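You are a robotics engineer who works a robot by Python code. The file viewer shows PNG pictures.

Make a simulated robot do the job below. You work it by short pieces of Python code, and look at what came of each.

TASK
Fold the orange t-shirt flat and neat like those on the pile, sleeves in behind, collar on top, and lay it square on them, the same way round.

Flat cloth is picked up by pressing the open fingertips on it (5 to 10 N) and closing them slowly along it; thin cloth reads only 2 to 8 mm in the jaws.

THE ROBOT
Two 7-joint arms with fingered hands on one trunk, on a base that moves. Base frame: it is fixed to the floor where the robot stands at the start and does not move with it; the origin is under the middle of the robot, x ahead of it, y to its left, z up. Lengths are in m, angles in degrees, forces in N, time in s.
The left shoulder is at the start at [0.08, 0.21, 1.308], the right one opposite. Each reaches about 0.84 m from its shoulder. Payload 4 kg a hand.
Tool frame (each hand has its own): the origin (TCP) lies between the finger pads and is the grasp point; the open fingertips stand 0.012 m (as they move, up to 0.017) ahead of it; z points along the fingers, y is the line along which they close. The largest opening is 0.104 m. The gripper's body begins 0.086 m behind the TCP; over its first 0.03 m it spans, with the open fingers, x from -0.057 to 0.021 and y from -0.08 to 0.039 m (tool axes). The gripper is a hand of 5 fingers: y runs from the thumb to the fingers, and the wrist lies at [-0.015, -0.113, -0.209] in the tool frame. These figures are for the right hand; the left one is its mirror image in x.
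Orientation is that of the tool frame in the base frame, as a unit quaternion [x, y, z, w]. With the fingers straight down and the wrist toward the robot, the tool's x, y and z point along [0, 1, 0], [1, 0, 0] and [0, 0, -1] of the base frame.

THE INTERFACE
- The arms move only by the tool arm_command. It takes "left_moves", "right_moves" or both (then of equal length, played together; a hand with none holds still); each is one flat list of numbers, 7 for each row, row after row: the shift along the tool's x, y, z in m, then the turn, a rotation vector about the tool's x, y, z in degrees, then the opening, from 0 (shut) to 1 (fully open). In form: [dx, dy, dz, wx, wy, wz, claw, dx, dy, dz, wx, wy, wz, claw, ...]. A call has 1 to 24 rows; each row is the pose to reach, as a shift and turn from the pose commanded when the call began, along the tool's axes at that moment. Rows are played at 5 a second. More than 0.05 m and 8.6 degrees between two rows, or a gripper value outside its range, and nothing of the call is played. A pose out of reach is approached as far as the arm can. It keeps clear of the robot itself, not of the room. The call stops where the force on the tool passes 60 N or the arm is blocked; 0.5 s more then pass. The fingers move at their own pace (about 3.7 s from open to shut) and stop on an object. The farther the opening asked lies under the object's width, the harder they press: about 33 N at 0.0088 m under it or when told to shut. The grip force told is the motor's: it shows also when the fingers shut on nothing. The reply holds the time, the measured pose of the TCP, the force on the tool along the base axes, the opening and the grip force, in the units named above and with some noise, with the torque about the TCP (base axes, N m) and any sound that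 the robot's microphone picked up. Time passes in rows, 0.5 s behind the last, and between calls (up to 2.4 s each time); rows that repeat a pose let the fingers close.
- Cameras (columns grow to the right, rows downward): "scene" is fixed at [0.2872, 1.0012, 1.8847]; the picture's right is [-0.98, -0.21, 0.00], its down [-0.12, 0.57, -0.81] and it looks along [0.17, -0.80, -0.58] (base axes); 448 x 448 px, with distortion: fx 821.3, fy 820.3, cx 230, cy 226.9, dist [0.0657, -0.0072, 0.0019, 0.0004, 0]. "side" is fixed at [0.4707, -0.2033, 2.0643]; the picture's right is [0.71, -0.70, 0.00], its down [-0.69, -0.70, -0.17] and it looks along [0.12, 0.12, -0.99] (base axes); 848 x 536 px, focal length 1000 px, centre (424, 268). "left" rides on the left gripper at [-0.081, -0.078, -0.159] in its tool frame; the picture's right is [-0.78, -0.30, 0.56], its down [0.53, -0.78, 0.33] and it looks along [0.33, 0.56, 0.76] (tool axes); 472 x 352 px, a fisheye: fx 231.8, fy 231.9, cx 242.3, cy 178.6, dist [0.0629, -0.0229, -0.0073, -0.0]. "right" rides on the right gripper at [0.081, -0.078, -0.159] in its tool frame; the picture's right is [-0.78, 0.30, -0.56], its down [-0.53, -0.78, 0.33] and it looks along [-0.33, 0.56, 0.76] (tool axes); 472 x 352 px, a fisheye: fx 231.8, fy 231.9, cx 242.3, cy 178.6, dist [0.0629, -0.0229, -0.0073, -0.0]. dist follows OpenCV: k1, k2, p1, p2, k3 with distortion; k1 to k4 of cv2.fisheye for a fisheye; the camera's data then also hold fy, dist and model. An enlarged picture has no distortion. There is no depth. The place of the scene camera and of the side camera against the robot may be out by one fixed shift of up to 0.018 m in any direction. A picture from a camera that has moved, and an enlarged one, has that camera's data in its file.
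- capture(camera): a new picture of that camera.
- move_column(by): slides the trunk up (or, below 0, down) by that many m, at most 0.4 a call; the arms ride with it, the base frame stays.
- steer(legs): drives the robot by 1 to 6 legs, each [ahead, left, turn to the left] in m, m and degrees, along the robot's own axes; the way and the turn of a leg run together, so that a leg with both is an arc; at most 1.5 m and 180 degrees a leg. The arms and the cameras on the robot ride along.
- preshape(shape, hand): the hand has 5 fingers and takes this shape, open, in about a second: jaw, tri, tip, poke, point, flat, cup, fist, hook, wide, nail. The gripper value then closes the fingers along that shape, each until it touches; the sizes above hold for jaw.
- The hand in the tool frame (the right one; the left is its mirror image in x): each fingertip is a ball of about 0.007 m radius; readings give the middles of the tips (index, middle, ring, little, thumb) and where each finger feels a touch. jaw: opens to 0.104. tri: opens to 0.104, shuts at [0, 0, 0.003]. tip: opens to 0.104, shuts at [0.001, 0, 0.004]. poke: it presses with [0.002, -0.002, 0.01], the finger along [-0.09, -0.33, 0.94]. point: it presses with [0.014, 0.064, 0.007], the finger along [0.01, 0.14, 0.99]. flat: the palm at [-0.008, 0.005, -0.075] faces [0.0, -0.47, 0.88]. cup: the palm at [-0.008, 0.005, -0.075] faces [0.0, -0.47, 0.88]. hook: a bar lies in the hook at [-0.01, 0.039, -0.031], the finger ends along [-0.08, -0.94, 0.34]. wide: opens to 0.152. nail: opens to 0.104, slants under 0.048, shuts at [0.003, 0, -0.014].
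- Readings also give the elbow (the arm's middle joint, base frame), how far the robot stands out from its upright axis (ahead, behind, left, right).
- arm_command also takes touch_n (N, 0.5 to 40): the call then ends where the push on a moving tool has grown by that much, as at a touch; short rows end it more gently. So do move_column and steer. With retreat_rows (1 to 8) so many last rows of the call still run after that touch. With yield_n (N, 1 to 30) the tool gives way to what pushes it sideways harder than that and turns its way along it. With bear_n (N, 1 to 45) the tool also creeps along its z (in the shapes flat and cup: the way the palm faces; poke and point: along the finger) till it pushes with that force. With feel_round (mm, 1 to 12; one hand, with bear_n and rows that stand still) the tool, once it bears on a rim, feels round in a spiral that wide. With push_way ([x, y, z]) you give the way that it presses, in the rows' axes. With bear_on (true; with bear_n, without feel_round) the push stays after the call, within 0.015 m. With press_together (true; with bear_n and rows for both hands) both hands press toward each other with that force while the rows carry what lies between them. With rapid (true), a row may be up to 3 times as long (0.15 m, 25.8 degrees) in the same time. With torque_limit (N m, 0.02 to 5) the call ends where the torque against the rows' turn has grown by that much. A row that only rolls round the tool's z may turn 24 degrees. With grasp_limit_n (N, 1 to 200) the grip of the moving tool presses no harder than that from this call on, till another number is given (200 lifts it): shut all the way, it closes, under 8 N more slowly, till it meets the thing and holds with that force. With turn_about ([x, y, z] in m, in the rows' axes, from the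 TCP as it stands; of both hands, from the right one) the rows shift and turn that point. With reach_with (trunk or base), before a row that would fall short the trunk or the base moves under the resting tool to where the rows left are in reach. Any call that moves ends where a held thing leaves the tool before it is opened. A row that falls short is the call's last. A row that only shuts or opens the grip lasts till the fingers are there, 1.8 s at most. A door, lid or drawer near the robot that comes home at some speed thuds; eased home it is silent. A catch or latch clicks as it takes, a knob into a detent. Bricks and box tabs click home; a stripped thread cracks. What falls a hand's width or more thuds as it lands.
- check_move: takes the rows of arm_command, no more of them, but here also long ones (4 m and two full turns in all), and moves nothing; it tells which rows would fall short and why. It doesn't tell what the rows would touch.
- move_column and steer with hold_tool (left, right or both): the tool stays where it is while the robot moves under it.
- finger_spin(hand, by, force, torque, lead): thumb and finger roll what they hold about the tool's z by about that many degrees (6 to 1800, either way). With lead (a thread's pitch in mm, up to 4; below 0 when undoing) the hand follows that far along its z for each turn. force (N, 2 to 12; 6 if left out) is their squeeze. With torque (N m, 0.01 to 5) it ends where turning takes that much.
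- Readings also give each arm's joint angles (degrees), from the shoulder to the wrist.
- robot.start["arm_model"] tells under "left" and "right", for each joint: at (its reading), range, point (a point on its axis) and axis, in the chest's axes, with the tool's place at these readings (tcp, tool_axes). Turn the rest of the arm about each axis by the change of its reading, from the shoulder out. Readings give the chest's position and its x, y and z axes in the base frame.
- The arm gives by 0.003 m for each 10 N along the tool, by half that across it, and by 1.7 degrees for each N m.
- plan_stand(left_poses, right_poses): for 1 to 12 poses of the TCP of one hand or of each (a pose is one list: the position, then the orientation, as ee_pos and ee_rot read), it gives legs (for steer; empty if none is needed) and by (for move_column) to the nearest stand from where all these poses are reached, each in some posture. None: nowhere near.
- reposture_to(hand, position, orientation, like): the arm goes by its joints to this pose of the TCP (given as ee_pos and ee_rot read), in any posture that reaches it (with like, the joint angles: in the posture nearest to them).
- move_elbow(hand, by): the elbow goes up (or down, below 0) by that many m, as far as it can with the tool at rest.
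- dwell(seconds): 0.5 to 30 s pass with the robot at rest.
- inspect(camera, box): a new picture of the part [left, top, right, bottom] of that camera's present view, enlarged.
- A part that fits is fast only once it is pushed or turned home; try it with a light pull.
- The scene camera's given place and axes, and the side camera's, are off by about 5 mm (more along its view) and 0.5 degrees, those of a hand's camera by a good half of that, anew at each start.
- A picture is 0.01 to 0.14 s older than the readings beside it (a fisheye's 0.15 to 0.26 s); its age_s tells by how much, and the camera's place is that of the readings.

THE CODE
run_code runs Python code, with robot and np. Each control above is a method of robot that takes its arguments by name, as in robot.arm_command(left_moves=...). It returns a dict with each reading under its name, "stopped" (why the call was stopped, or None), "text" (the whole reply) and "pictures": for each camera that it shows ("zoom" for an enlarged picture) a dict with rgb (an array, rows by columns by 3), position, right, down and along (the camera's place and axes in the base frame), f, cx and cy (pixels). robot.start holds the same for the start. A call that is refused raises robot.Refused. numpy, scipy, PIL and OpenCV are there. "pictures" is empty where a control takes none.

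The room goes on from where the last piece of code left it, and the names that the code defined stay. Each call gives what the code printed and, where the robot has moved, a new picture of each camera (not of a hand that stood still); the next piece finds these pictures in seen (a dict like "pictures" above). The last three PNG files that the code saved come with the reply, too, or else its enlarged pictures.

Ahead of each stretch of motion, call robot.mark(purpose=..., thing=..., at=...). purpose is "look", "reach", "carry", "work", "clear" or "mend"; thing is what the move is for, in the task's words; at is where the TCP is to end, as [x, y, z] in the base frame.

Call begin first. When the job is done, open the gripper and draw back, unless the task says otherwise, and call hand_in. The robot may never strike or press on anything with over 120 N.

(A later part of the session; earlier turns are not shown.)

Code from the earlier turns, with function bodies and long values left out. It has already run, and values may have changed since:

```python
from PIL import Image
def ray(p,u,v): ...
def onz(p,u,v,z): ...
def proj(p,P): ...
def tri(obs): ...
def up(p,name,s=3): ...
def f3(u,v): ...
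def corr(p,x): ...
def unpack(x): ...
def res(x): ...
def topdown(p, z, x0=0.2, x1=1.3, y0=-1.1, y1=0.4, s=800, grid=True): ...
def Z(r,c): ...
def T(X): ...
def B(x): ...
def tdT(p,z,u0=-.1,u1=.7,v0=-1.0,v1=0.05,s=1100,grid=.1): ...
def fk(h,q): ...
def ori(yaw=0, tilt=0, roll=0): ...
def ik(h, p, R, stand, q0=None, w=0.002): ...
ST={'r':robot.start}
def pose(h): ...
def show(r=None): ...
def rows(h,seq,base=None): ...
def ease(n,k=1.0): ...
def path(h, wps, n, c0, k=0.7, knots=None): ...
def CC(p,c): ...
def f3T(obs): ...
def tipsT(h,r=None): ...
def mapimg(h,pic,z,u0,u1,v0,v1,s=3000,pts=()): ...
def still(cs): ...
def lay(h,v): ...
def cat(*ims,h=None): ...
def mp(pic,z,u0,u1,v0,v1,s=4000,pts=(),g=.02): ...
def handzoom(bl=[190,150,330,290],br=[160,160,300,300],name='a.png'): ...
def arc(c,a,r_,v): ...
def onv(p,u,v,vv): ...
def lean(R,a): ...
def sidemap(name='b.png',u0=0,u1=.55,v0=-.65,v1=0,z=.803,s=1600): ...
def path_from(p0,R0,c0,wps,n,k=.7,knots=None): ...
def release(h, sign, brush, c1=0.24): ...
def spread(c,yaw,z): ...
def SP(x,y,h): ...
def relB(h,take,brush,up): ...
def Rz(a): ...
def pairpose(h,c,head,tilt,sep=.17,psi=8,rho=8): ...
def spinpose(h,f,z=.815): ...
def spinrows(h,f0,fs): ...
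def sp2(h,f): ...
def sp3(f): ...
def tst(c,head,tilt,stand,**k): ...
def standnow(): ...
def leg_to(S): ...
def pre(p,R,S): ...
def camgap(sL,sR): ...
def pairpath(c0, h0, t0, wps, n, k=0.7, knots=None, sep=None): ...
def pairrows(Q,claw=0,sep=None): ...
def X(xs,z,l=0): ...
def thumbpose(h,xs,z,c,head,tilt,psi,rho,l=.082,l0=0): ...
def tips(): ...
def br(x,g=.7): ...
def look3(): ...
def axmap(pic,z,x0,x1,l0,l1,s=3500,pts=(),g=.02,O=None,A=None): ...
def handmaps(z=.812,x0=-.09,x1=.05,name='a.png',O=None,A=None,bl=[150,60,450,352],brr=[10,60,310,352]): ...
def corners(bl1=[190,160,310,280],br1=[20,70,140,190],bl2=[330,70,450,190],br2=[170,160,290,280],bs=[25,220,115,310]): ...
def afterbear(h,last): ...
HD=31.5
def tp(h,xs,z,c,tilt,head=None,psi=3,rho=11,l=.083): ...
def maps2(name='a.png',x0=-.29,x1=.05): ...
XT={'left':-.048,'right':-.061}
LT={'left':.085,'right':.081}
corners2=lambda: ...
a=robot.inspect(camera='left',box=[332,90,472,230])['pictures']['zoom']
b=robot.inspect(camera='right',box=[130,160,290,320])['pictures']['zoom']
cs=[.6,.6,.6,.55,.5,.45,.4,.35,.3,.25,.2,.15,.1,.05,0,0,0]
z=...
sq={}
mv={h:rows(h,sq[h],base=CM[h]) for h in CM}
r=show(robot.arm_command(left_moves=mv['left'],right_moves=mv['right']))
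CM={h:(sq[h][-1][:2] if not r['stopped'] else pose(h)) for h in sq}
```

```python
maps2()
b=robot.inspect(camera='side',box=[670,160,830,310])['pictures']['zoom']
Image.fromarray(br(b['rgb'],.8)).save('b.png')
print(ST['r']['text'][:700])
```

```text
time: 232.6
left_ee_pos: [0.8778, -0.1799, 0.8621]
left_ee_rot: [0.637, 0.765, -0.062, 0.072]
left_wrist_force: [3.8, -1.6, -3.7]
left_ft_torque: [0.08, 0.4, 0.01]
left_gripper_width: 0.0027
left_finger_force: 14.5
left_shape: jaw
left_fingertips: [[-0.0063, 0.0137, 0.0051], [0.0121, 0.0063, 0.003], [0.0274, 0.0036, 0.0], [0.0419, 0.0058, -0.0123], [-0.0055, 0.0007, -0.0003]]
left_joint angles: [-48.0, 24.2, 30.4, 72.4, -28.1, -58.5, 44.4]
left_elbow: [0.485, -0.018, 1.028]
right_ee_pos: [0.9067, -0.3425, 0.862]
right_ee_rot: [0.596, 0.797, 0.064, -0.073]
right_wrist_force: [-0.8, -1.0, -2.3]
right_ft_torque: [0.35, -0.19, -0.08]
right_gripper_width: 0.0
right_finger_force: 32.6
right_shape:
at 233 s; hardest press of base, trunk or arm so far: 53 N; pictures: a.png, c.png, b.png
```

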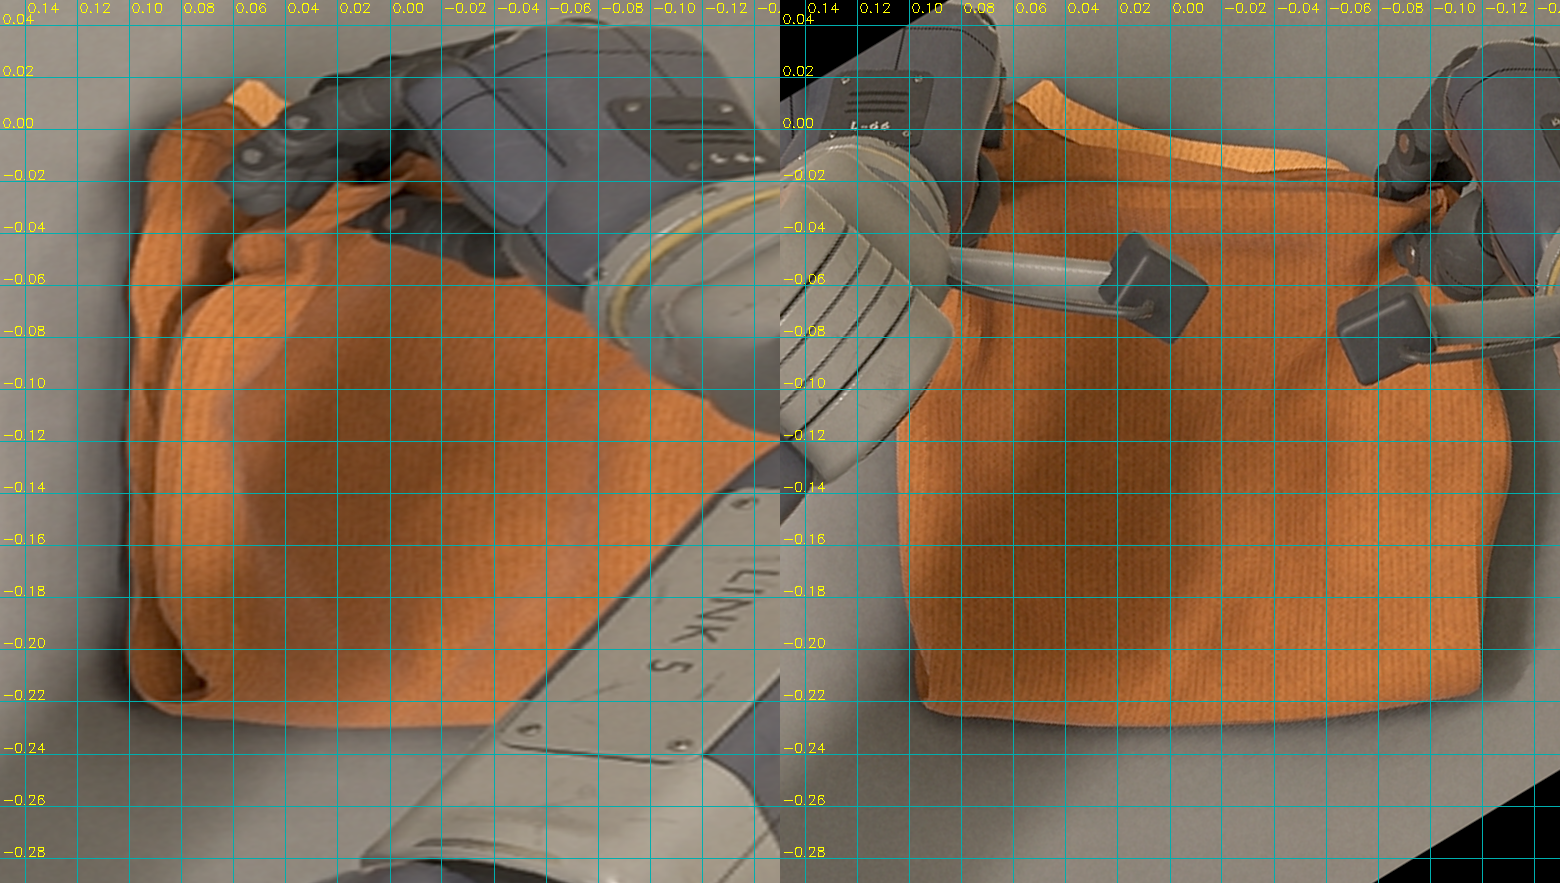

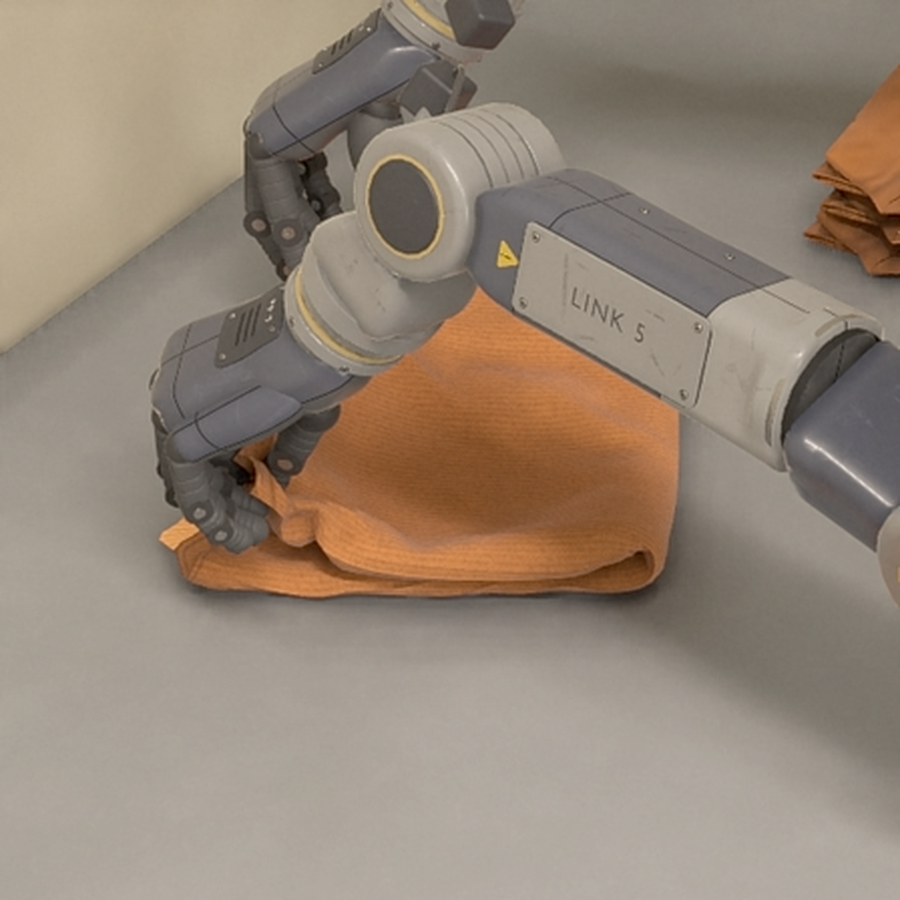

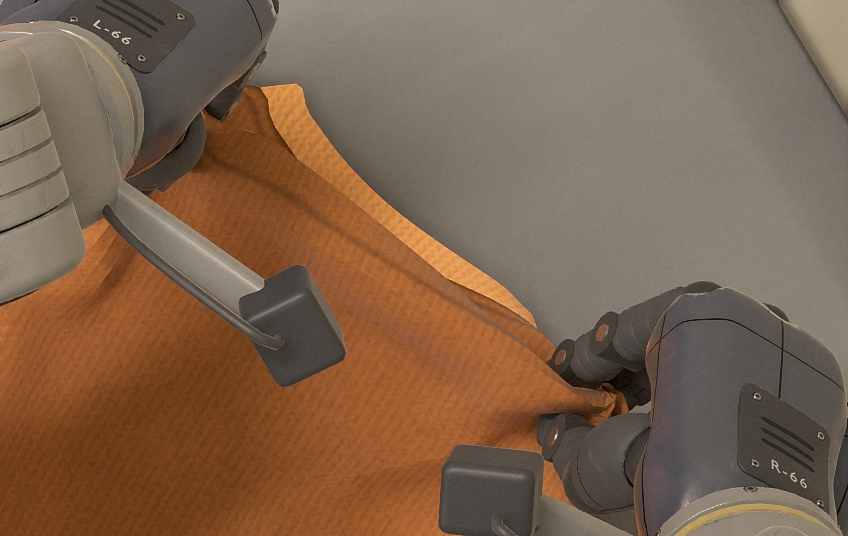

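```python
eR=tp('right',-.056,.826,.04,1,head=HD-1,l=.081)
N=11;sL=path_from(*CM['left'],0,[(*tp('left',-.042,.833,.04,0,head=HD-1,l=.088),0)],5,k=.8)
for i in range(1,N+1):
    f=i/N;c=.64*f;g=np.clip((f-.3)/.6,0,1)
    sL.append((*tp('left',-.037-.016*g,.834+.006*np.sin(np.pi*g),c,-1*f,head=HD-1,l=.086-.009*g),c))
sL+=[(*tp('left',-.053,z,.64,-1,head=HD-1,l=.077),.64) for z in(.828,.822,.819)]
sR=path_from(*CM['right'],0,[(*eR,0)],5,k=.8);sR+=[sR[-1]]*(len(sL)-len(sR))
print(camgap(sL,sR).min())
robot.mark(purpose='mend',thing='collar end of the orange t-shirt (grip the left shoulder anew)',at=list(map(float,B(sL[-1][0]))))
r=show(robot.arm_command(left_moves=rows('left',sL,base=CM['left']),right_moves=rows('right',sR,base=CM['right'])))
CM={'left':sL[-1][:2],'right':sR[-1][:2]} if not r['stopped'] else {h:pose(h) for h in CM}
tips();print([k for k in r.keys()])
a,b=handmaps(z=.806)
a=robot.inspect(camera='left',box=[190,150,340,300])['pictures']['zoom'];b=robot.inspect(camera='right',box=[0,50,170,220])['pictures']['zoom']
Image.fromarray(br(cat(a['rgb'],b['rgb']))).resize((1600,800),Image.LANCZOS).save('b.png')
z=robot.inspect(camera='scene',box=[15,230,115,330])['pictures']['zoom']
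Image.fromarray(br(z['rgb'])).resize((900,900),Image.LANCZOS).save('c.png')
```

```text
0.076
t 237.4 stopped None base [-0.149 -0.386] 10.0 chest z 1.3086
left [ 0.4313 -0.2688  0.8188] y [ 0.89  0.46 -0.01] z [ 0.08 -0.17 -0.98] F [3.1 0.2 0.8] w 0.0657 grip 0.0 q [-40.6, 30.7, 30.3, 55.5, -30.6, -47.8, 44.0] elb [ 0.01 -0.24  1.04]
right [ 0.4834 -0.4187  0.8262] y [0.84 0.55 0.02] z [-0.09  0.17 -0.98] F [-1.9 -0.8  2. ] w 0.0 grip 33.1 q [25.7, 41.1, -52.8, 48.0, 55.7, -44.1, -20.3] elb [ 0.14 -0.65  1.08]
left x [ 0.027  0.028  0.029  0.033 -0.054] lat [0.065 0.082 0.097 0.114 0.077] z [0.8157 0.8116 0.8129 0.8234 0.8166]
right x [-0.039 -0.037 -0.045 -0.042 -0.052] lat [-0.072 -0.091 -0.108 -0.125 -0.081] z [0.8211 0.8169 0.8211 0.8295 0.8246]
['stopped', 'text', 'time', 'left_ee_pos', 'left_ee_rot', 'left_wrist_force', 'left_ft_torque', 'left_gripper_width', 'left_finger_force', 'left_shape', 'left_fingertips', 'left_joint angles', 'left_elbow', 'right_ee_pos', 'right_ee_rot', 'right_wrist_force', 'right_ft_torque', 'right_gripper_width', 'right_finger_force', 'right_shape', 'right_fingertips', 'right_joint angles', 'right_elbow', "left joints allow a turn about the tool's z of", "right joints allow a turn about the tool's z of", 'trunk travel left (down, up)', 'robot x, y, heading', 'stands out', 'chest position', 'chest axes', 'hardest press of base, trunk or arm so far', 'stops so far', 'pictures']
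at 237 s; hardest press of base, trunk or arm so far: 53 N; pictures: scene, right, left, side, a.png, b.png, c.png
```

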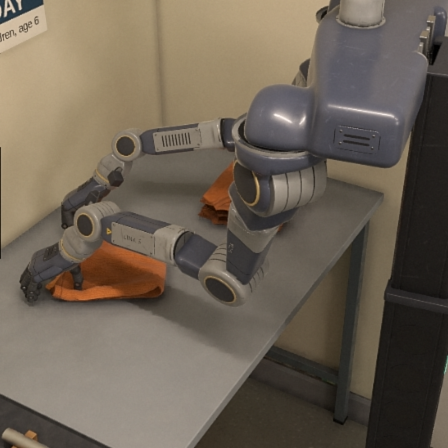

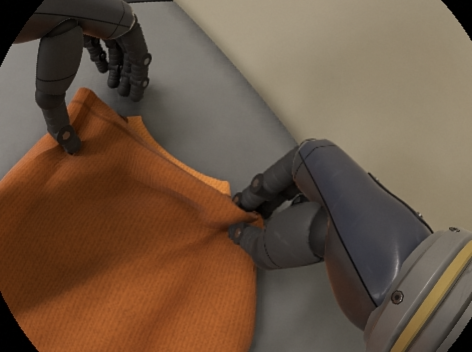

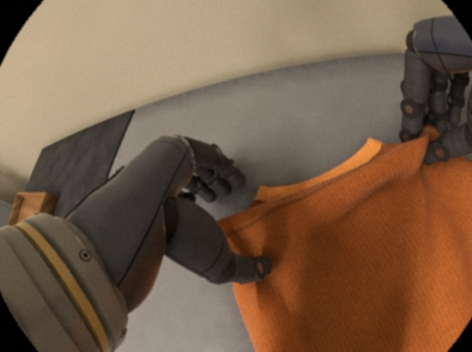

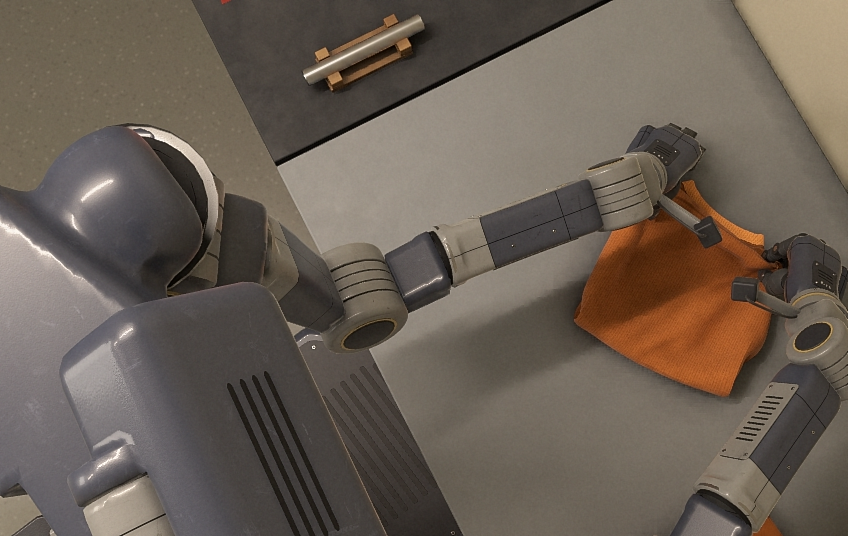

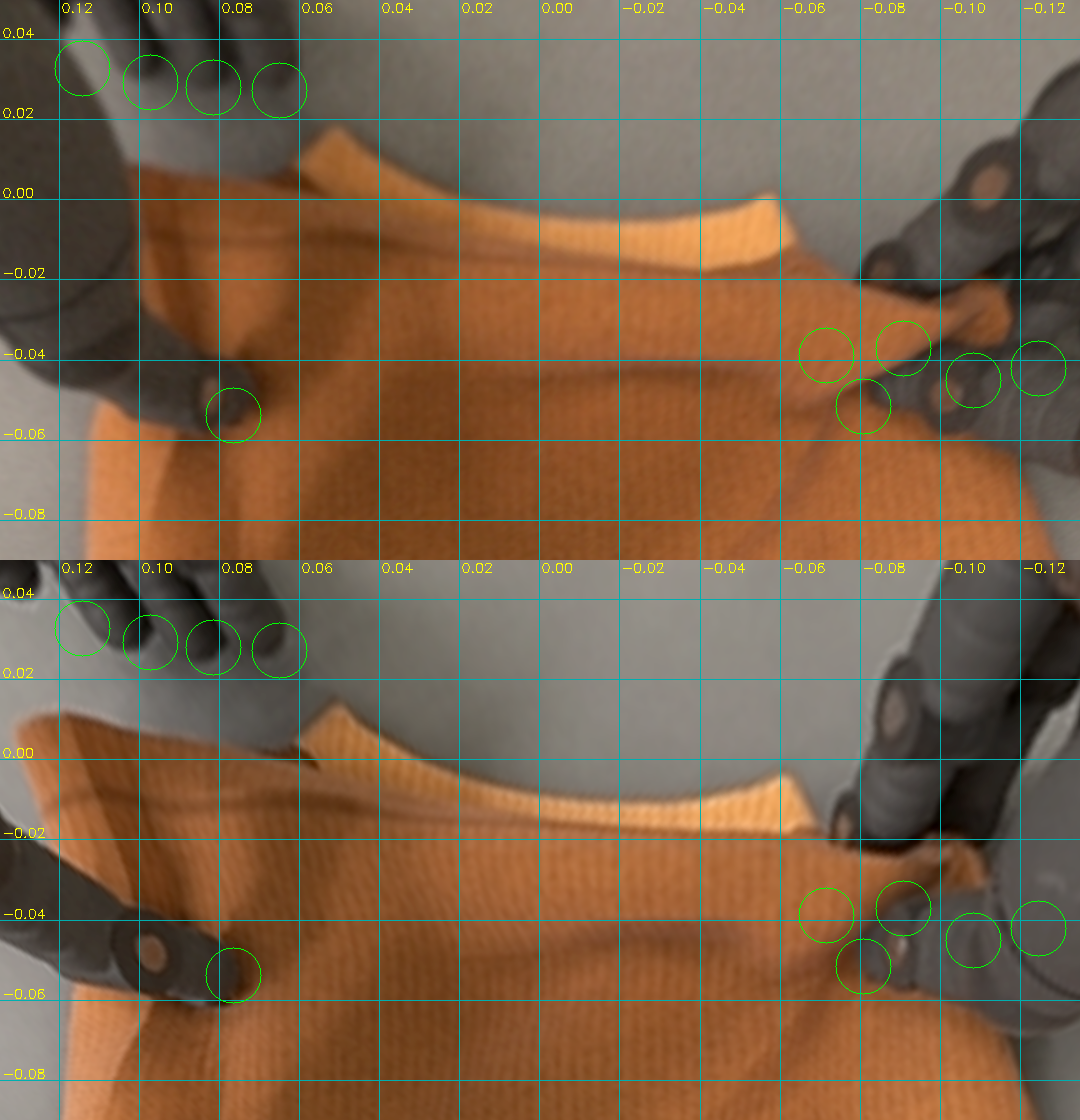

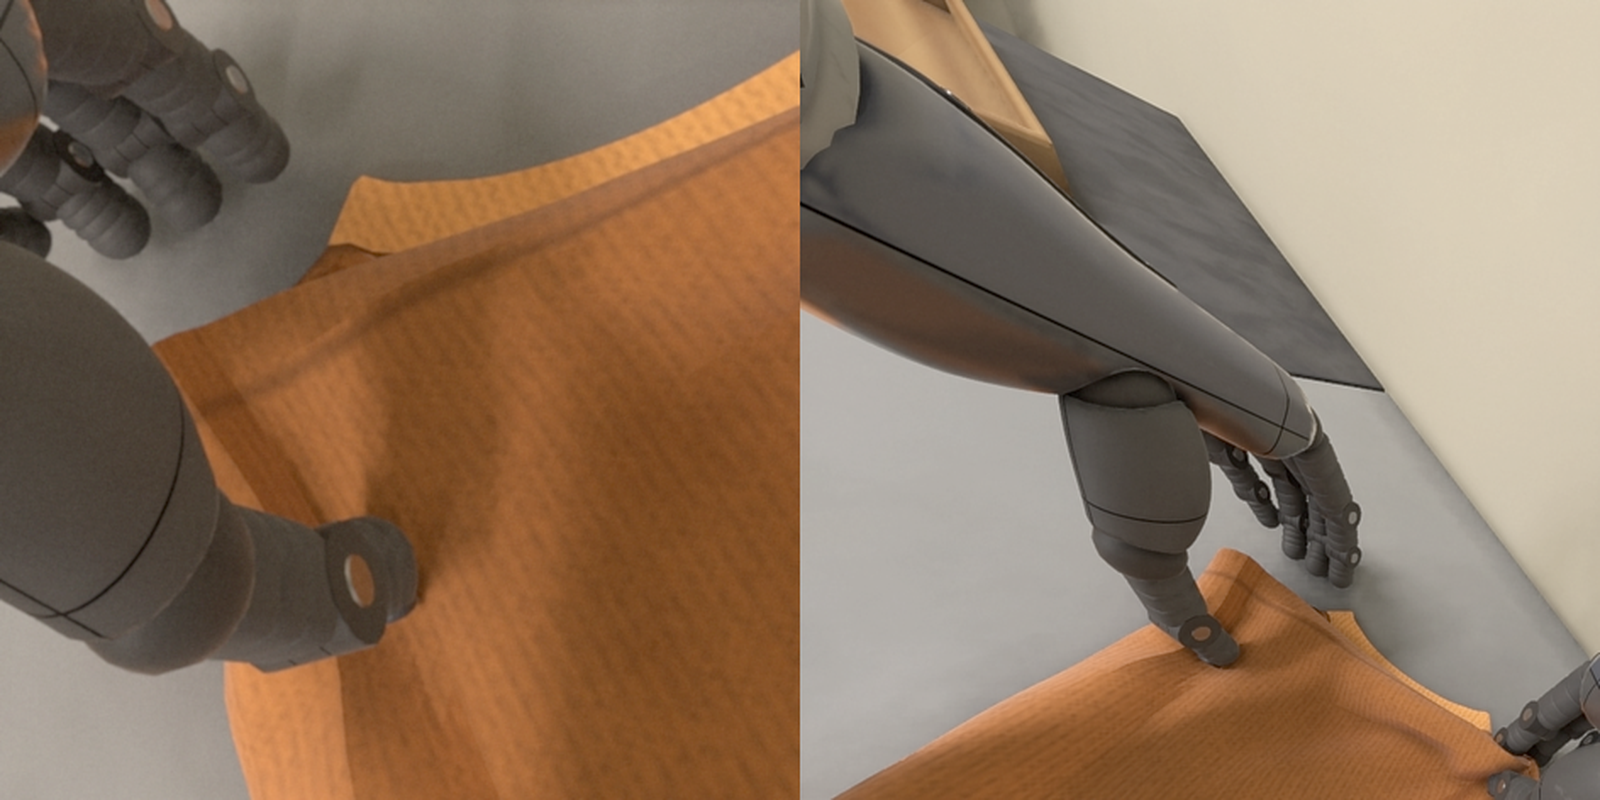

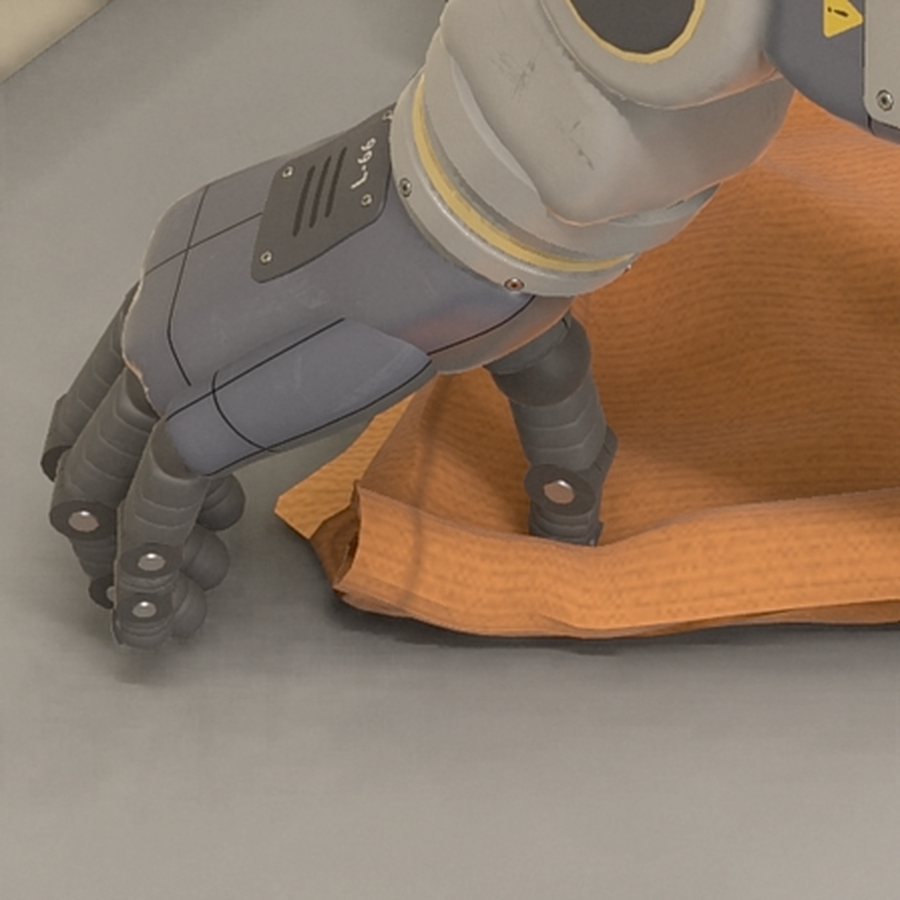

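```python
LT={'left':.068,'right':.094};XT={'left':-.055,'right':-.056}
sL=[(*tp('left',x,z,.64,t,head=HD-1,l=l,rho=ro),.64) for x,z,t,l,ro in((-.053,.825,-1,.077,11),(-.053,.833,-1.3,.075,10.5),(-.054,.835,-1.6,.072,10),(-.054,.835,-2,.07,9.5),(-.055,.833,-2.3,.068,9),(-.055,.828,-2.6,.068,8.5),(-.055,.822,-2.7,.068,8),(-.055,.819,-2.7,.068,8))]
sR=[(*tp('right',-.056,z,.04,1,head=HD-1,l=l),0) for l,z in((.081,.826),(.082,.826),(.087,.826),(.092,.825),(.094,.824),(.094,.823),(.094,.823),(.094,.823))]
print(camgap(sL,sR).min())
robot.mark(purpose='mend',thing='collar end of the orange t-shirt (grip the left shoulder anew)',at=list(map(float,B(sL[-1][0]))))
r=show(robot.arm_command(left_moves=rows('left',sL,base=CM['left']),right_moves=rows('right',sR,base=CM['right'])))
CM={'left':sL[-1][:2],'right':sR[-1][:2]} if not r['stopped'] else {h:pose(h) for h in CM}
tips()
a,b=handmaps(z=.806)
z=robot.inspect(camera='scene',box=[15,230,115,330])['pictures']['zoom']
Image.fromarray(br(z['rgb'])).resize((900,900),Image.LANCZOS).save('c.png')
```

```text
0.073
t 239.5 stopped None base [-0.149 -0.386] 10.0 chest z 1.3086
left [ 0.4344 -0.2778  0.8174] y [ 0.89  0.46 -0.05] z [ 0.02 -0.15 -0.99] F [ 4.1 -0.8  2. ] w 0.0663 grip 0.0 q [-39.9, 34.4, 29.2, 50.9, -33.4, -50.6, 45.1] elb [ 0.02 -0.25  1.05]
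right [ 0.4898 -0.4295  0.8239] y [0.84 0.55 0.02] z [-0.09  0.17 -0.98] F [-2.1 -0.2  3.3] w 0.0 grip 33.1 q [25.7, 42.0, -51.7, 45.5, 58.0, -44.1, -23.7] elb [ 0.14 -0.65  1.08]
left x [ 0.025  0.026  0.027  0.031 -0.057] lat [0.056 0.073 0.088 0.105 0.067] z [0.8126 0.8093 0.8114 0.8226 0.8162]
right x [-0.041 -0.039 -0.045 -0.042 -0.053] lat [-0.086 -0.106 -0.121 -0.137 -0.094] z [0.8204 0.8151 0.8188 0.8272 0.8214]
at 240 s; hardest press of base, trunk or arm so far: 53 N; pictures: scene, right, left, side, a.png, c.png
```

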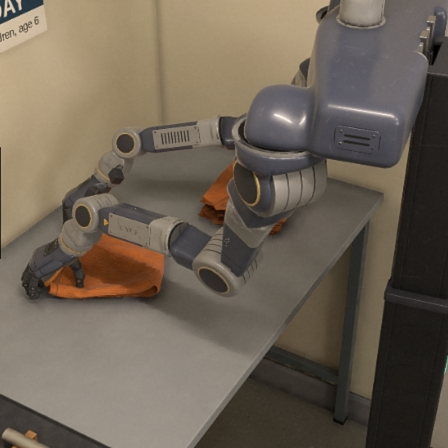

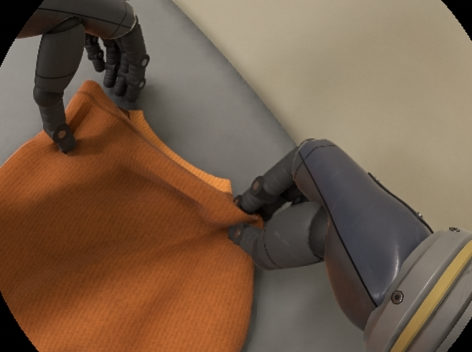

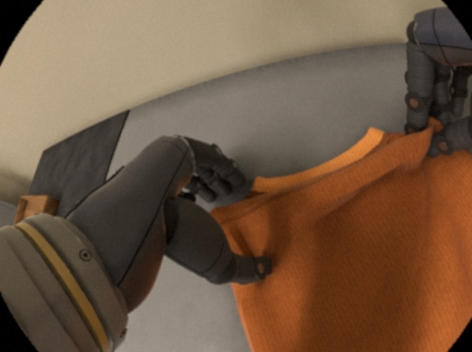

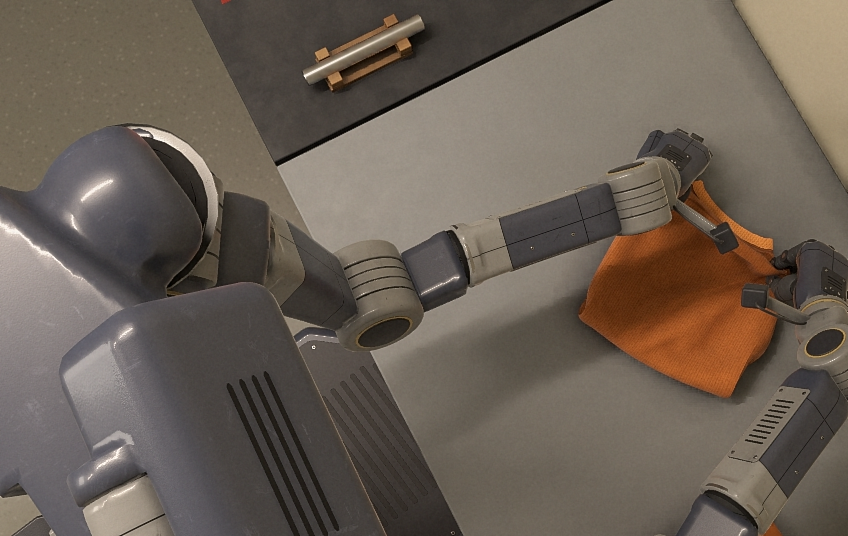

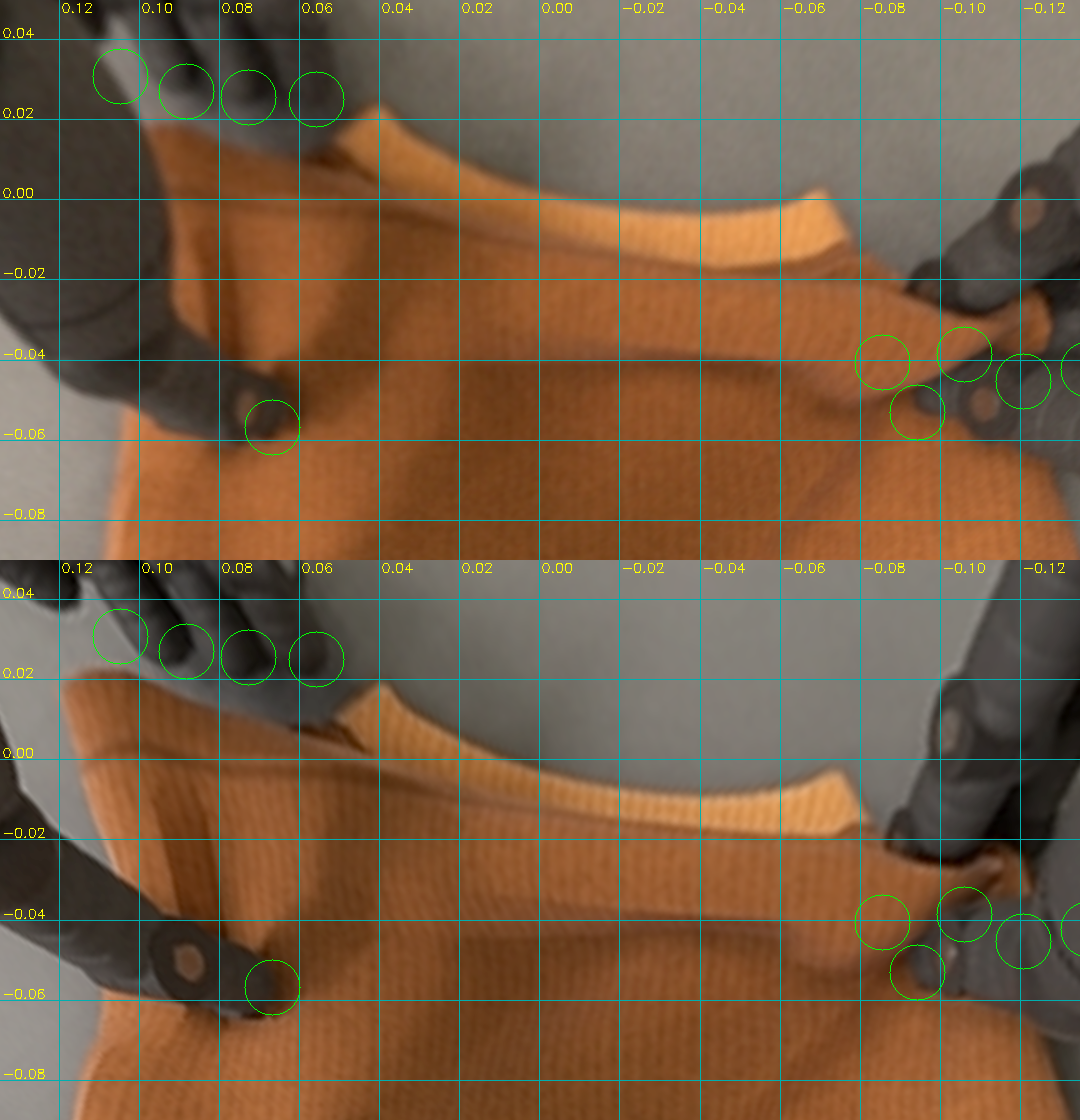

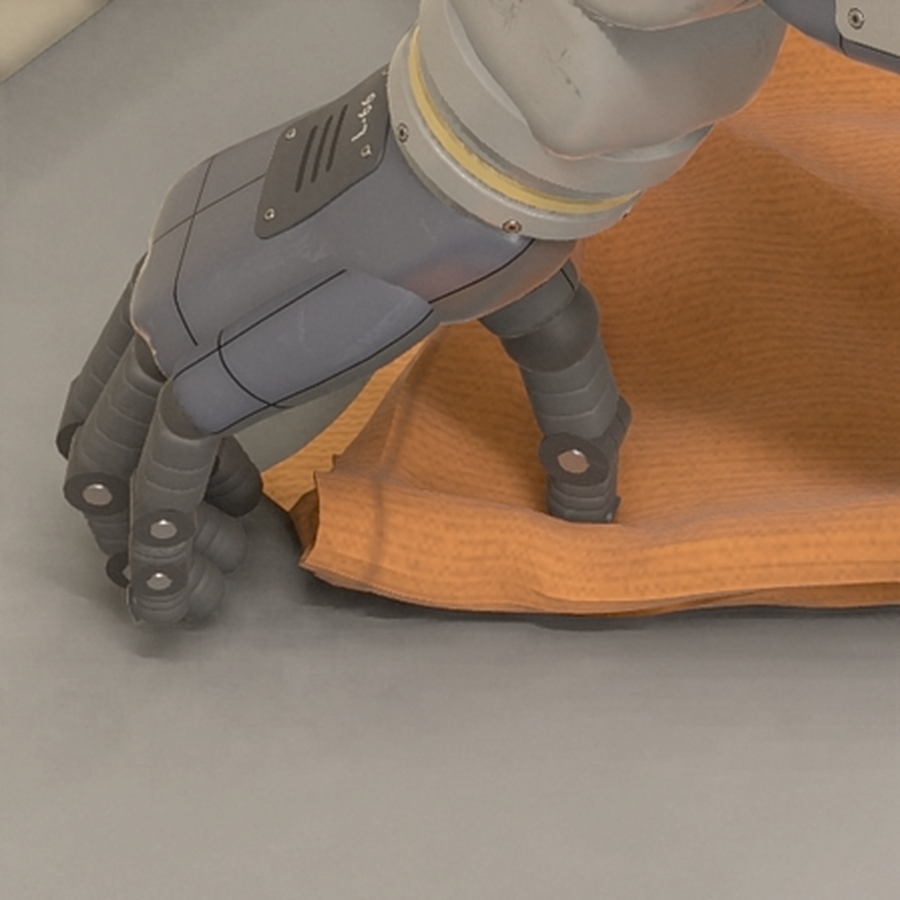

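```python
cs=[.64,.64,.64,.64,.59,.54,.49,.44,.39,.34,.29,.24,.19,.14,.09,.04,0,0,0]
ts=np.interp(cs,[0,.2,.64],[-6.5,-6.2,-3.8]);ts[0]=-3.3
ro=[6,4]+[3]*(len(cs)-2)
sL=[(*tp('left',-.055,.8185,max(c,.04),t,head=HD-1,l=.067,rho=q),c) for c,t,q in zip(cs,ts,ro)]
sR0=[(*tp('right',-.056,z,.04,1,head=HD-1,l=.094,rho=q),0) for z,q in((.825,13),(.827,16),(.828,17))]
print(camgap(sL,[sR0[-1]]*len(sL)).min())
robot.mark(purpose='mend',thing='collar end of the orange t-shirt (grip the left shoulder anew)',at=list(map(float,B(sL[-1][0]))))
r=show(robot.arm_command(right_moves=rows('right',sR0,base=CM['right'])));CM['right']=sR0[-1][:2]
r=show(robot.arm_command(left_moves=rows('left',sL,base=CM['left']),bear_n=8))
CM['left']=afterbear('left',sL[-1]) if not r['stopped'] else pose('left')
tips()
corners(bl1=[190,140,330,280],br1=[10,70,150,210],bl2=[332,70,472,210],br2=[160,140,300,280],bs=[25,235,115,325])
```

```text
0.07
t 240.7 stopped None base [-0.149 -0.386] 10.0 chest z 1.3085
left [ 0.4344 -0.2779  0.8173] y [ 0.89  0.46 -0.05] z [ 0.02 -0.15 -0.99] F [ 3.9 -0.9  2.1] w 0.066 grip 0.0 q [-39.9, 34.3, 29.2, 51.0, -33.3, -50.6, 45.1] elb [ 0.02 -0.25  1.05]
right [ 0.4904 -0.4294  0.8278] y [0.83 0.55 0.02] z [-0.15  0.25 -0.96] F [ 0.4 -1.6 -1.1] w 0.0 grip 33.1 q [24.9, 43.3, -48.2, 41.2, 66.3, -46.8, -30.1] elb [ 0.15 -0.64  1.08]
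t 245.2 stopped None base [-0.149 -0.386] 10.0 chest z 1.3086
left [ 0.4104 -0.2936  0.8143] y [ 0.88  0.46 -0.11] z [-0.07 -0.1  -0.99] F [5.1 2.5 7.3] w 0.0145 grip 32.7 q [-42.6, 34.8, 28.3, 51.1, -35.1, -57.5, 46.3] elb [ 0.02 -0.26  1.05]
right [ 0.4902 -0.4296  0.828 ] y [0.83 0.55 0.02] z [-0.14  0.25 -0.96] F [ 0.1 -0.4 -0.6] w 0.0 grip 32.7 q [24.9, 43.3, -48.1, 41.0, 66.3, -46.7, -30.2] elb [ 0.15 -0.64  1.08]
left x [-0.027 -0.026 -0.031 -0.026 -0.046] lat [0.055 0.073 0.09  0.107 0.062] z [0.8094 0.8092 0.8107 0.822  0.8154]
right x [-0.039 -0.037 -0.045 -0.042 -0.052] lat [-0.084 -0.103 -0.121 -0.138 -0.093] z [0.8255 0.8184 0.8202 0.8268 0.8257]
at 246 s; hardest press of base, trunk or arm so far: 53 N; pictures: scene, right, left, side, a.png, b.png, c.png
```

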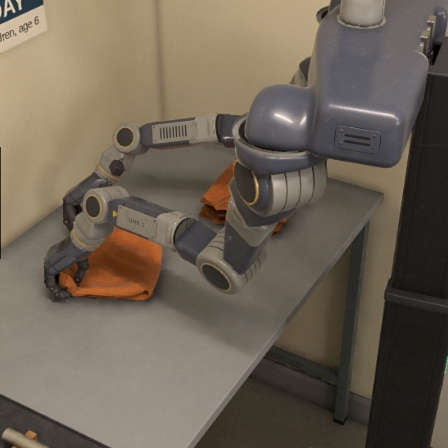

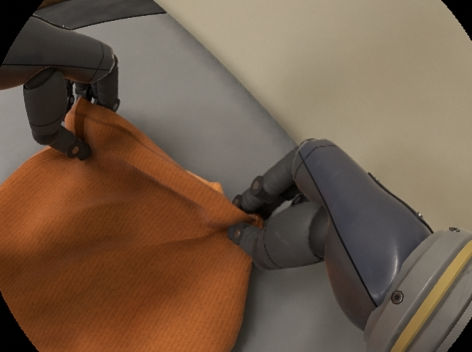

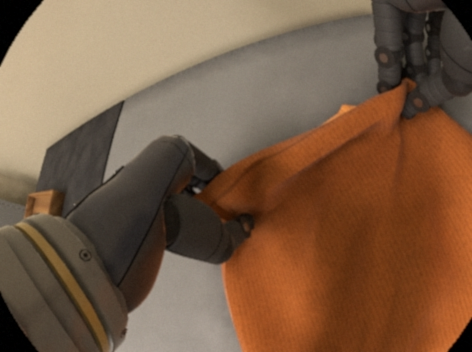

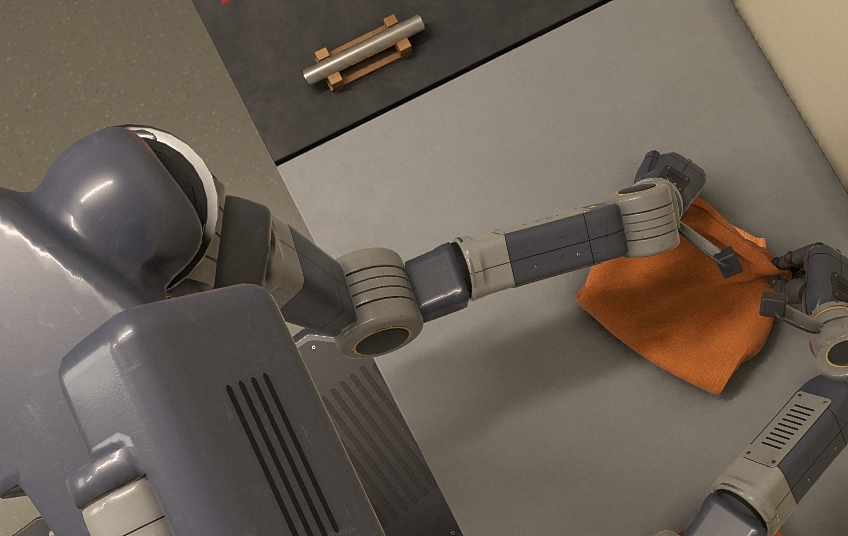

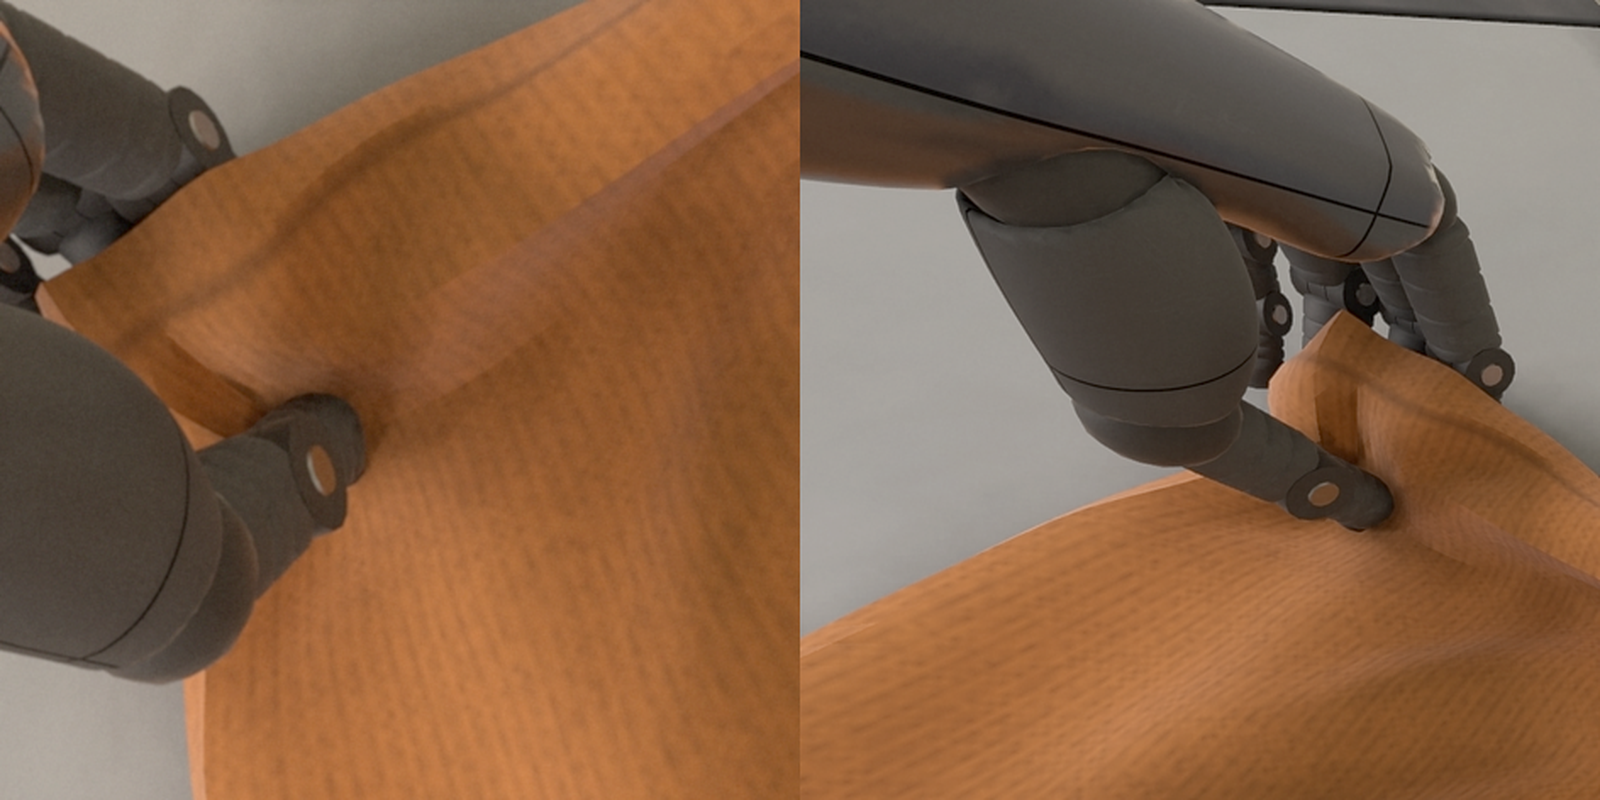

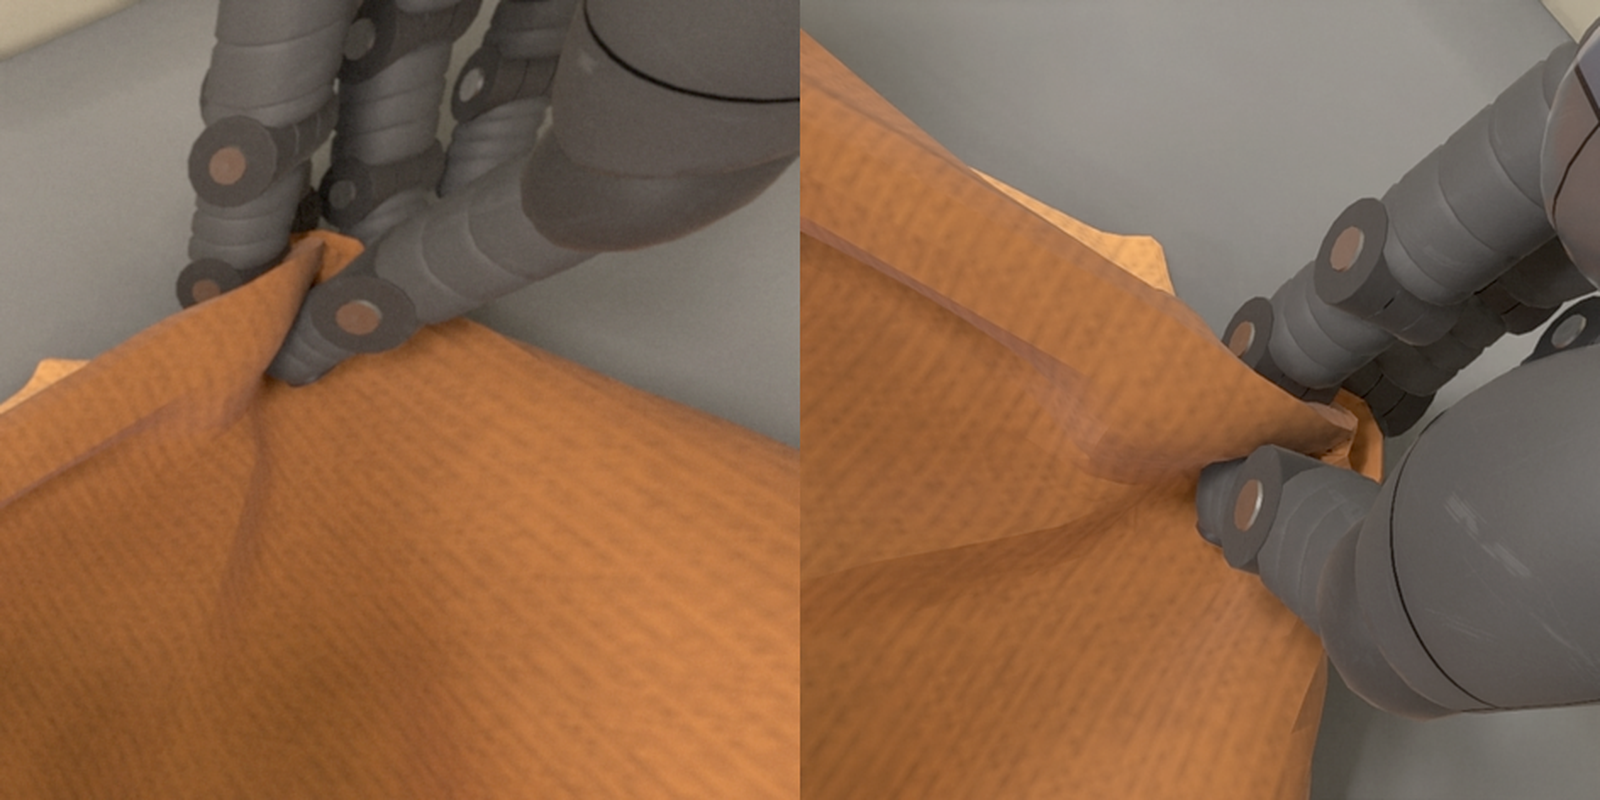

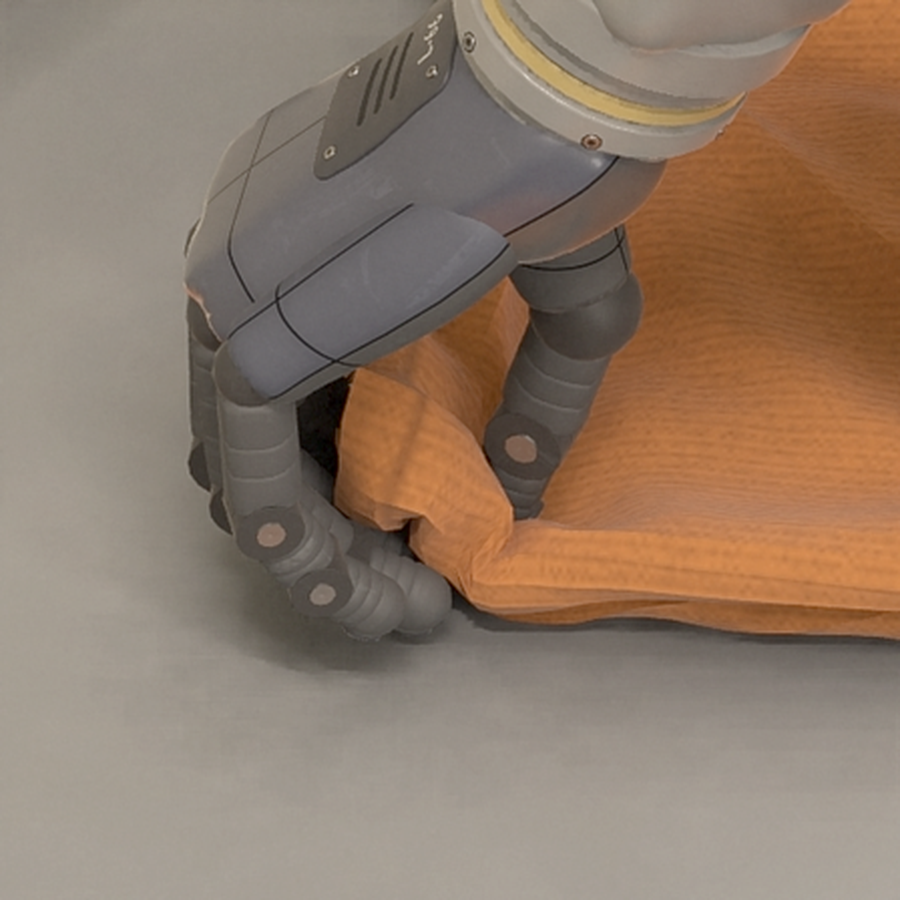

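```python
sq={}
sq['left']=path_from(*CM['left'],0,[(*tp('left',-.068,.868,.04,0,head=HD-1,l=.066,rho=7),0)],6,k=.8)
sq['right']=path_from(*CM['right'],0,[(*tp('right',-.072,.870,.04,2,head=HD-1,l=.094,rho=15),0)],6,k=.8)
print(camgap(sq['left'],sq['right']).min())
mv={h:rows(h,sq[h],base=CM[h]) for h in CM}
robot.mark(purpose='carry',thing='folded orange t-shirt',at=list(map(float,B(sq['left'][-1][0]))))
r=show(robot.arm_command(left_moves=mv['left'],right_moves=mv['right']));CM={h:(sq[h][-1][:2] if not r['stopped'] else pose(h)) for h in sq}
tips();maps2()
a,b=handzoom([170,60,460,350],[10,50,310,350],'b.png')
```

```text
0.07
t 247.7 stopped None base [-0.149 -0.386] 10.0 chest z 1.3084
left [ 0.3972 -0.3013  0.8672] y [ 0.89  0.46 -0.01] z [ 0.05 -0.11 -0.99] F [ 2.1  0.3 -3.2] w 0.0083 grip 33.4 q [-48.6, 28.1, 27.3, 68.5, -33.4, -62.3, 47.6] elb [-0.02 -0.25  1.04]
right [ 0.476  -0.4381  0.8699] y [0.83 0.55 0.03] z [-0.12  0.23 -0.97] F [ 0.  -0.4 -0.9] w 0.0 grip 33.2 q [33.0, 40.9, -52.9, 56.8, 58.4, -52.1, -20.2] elb [ 0.13 -0.67  1.07]
left x [-0.043 -0.045 -0.049 -0.045 -0.061] lat [0.057 0.074 0.09  0.107 0.061] z [0.8627 0.8625 0.8633 0.8751 0.8672]
right x [-0.056 -0.053 -0.062 -0.058 -0.068] lat [-0.084 -0.103 -0.121 -0.137 -0.093] z [0.8671 0.8607 0.863  0.8703 0.8675]
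at 249 s; hardest press of base, trunk or arm so far: 53 N; pictures: scene, right, left, side, a.png, c.png, b.png
```

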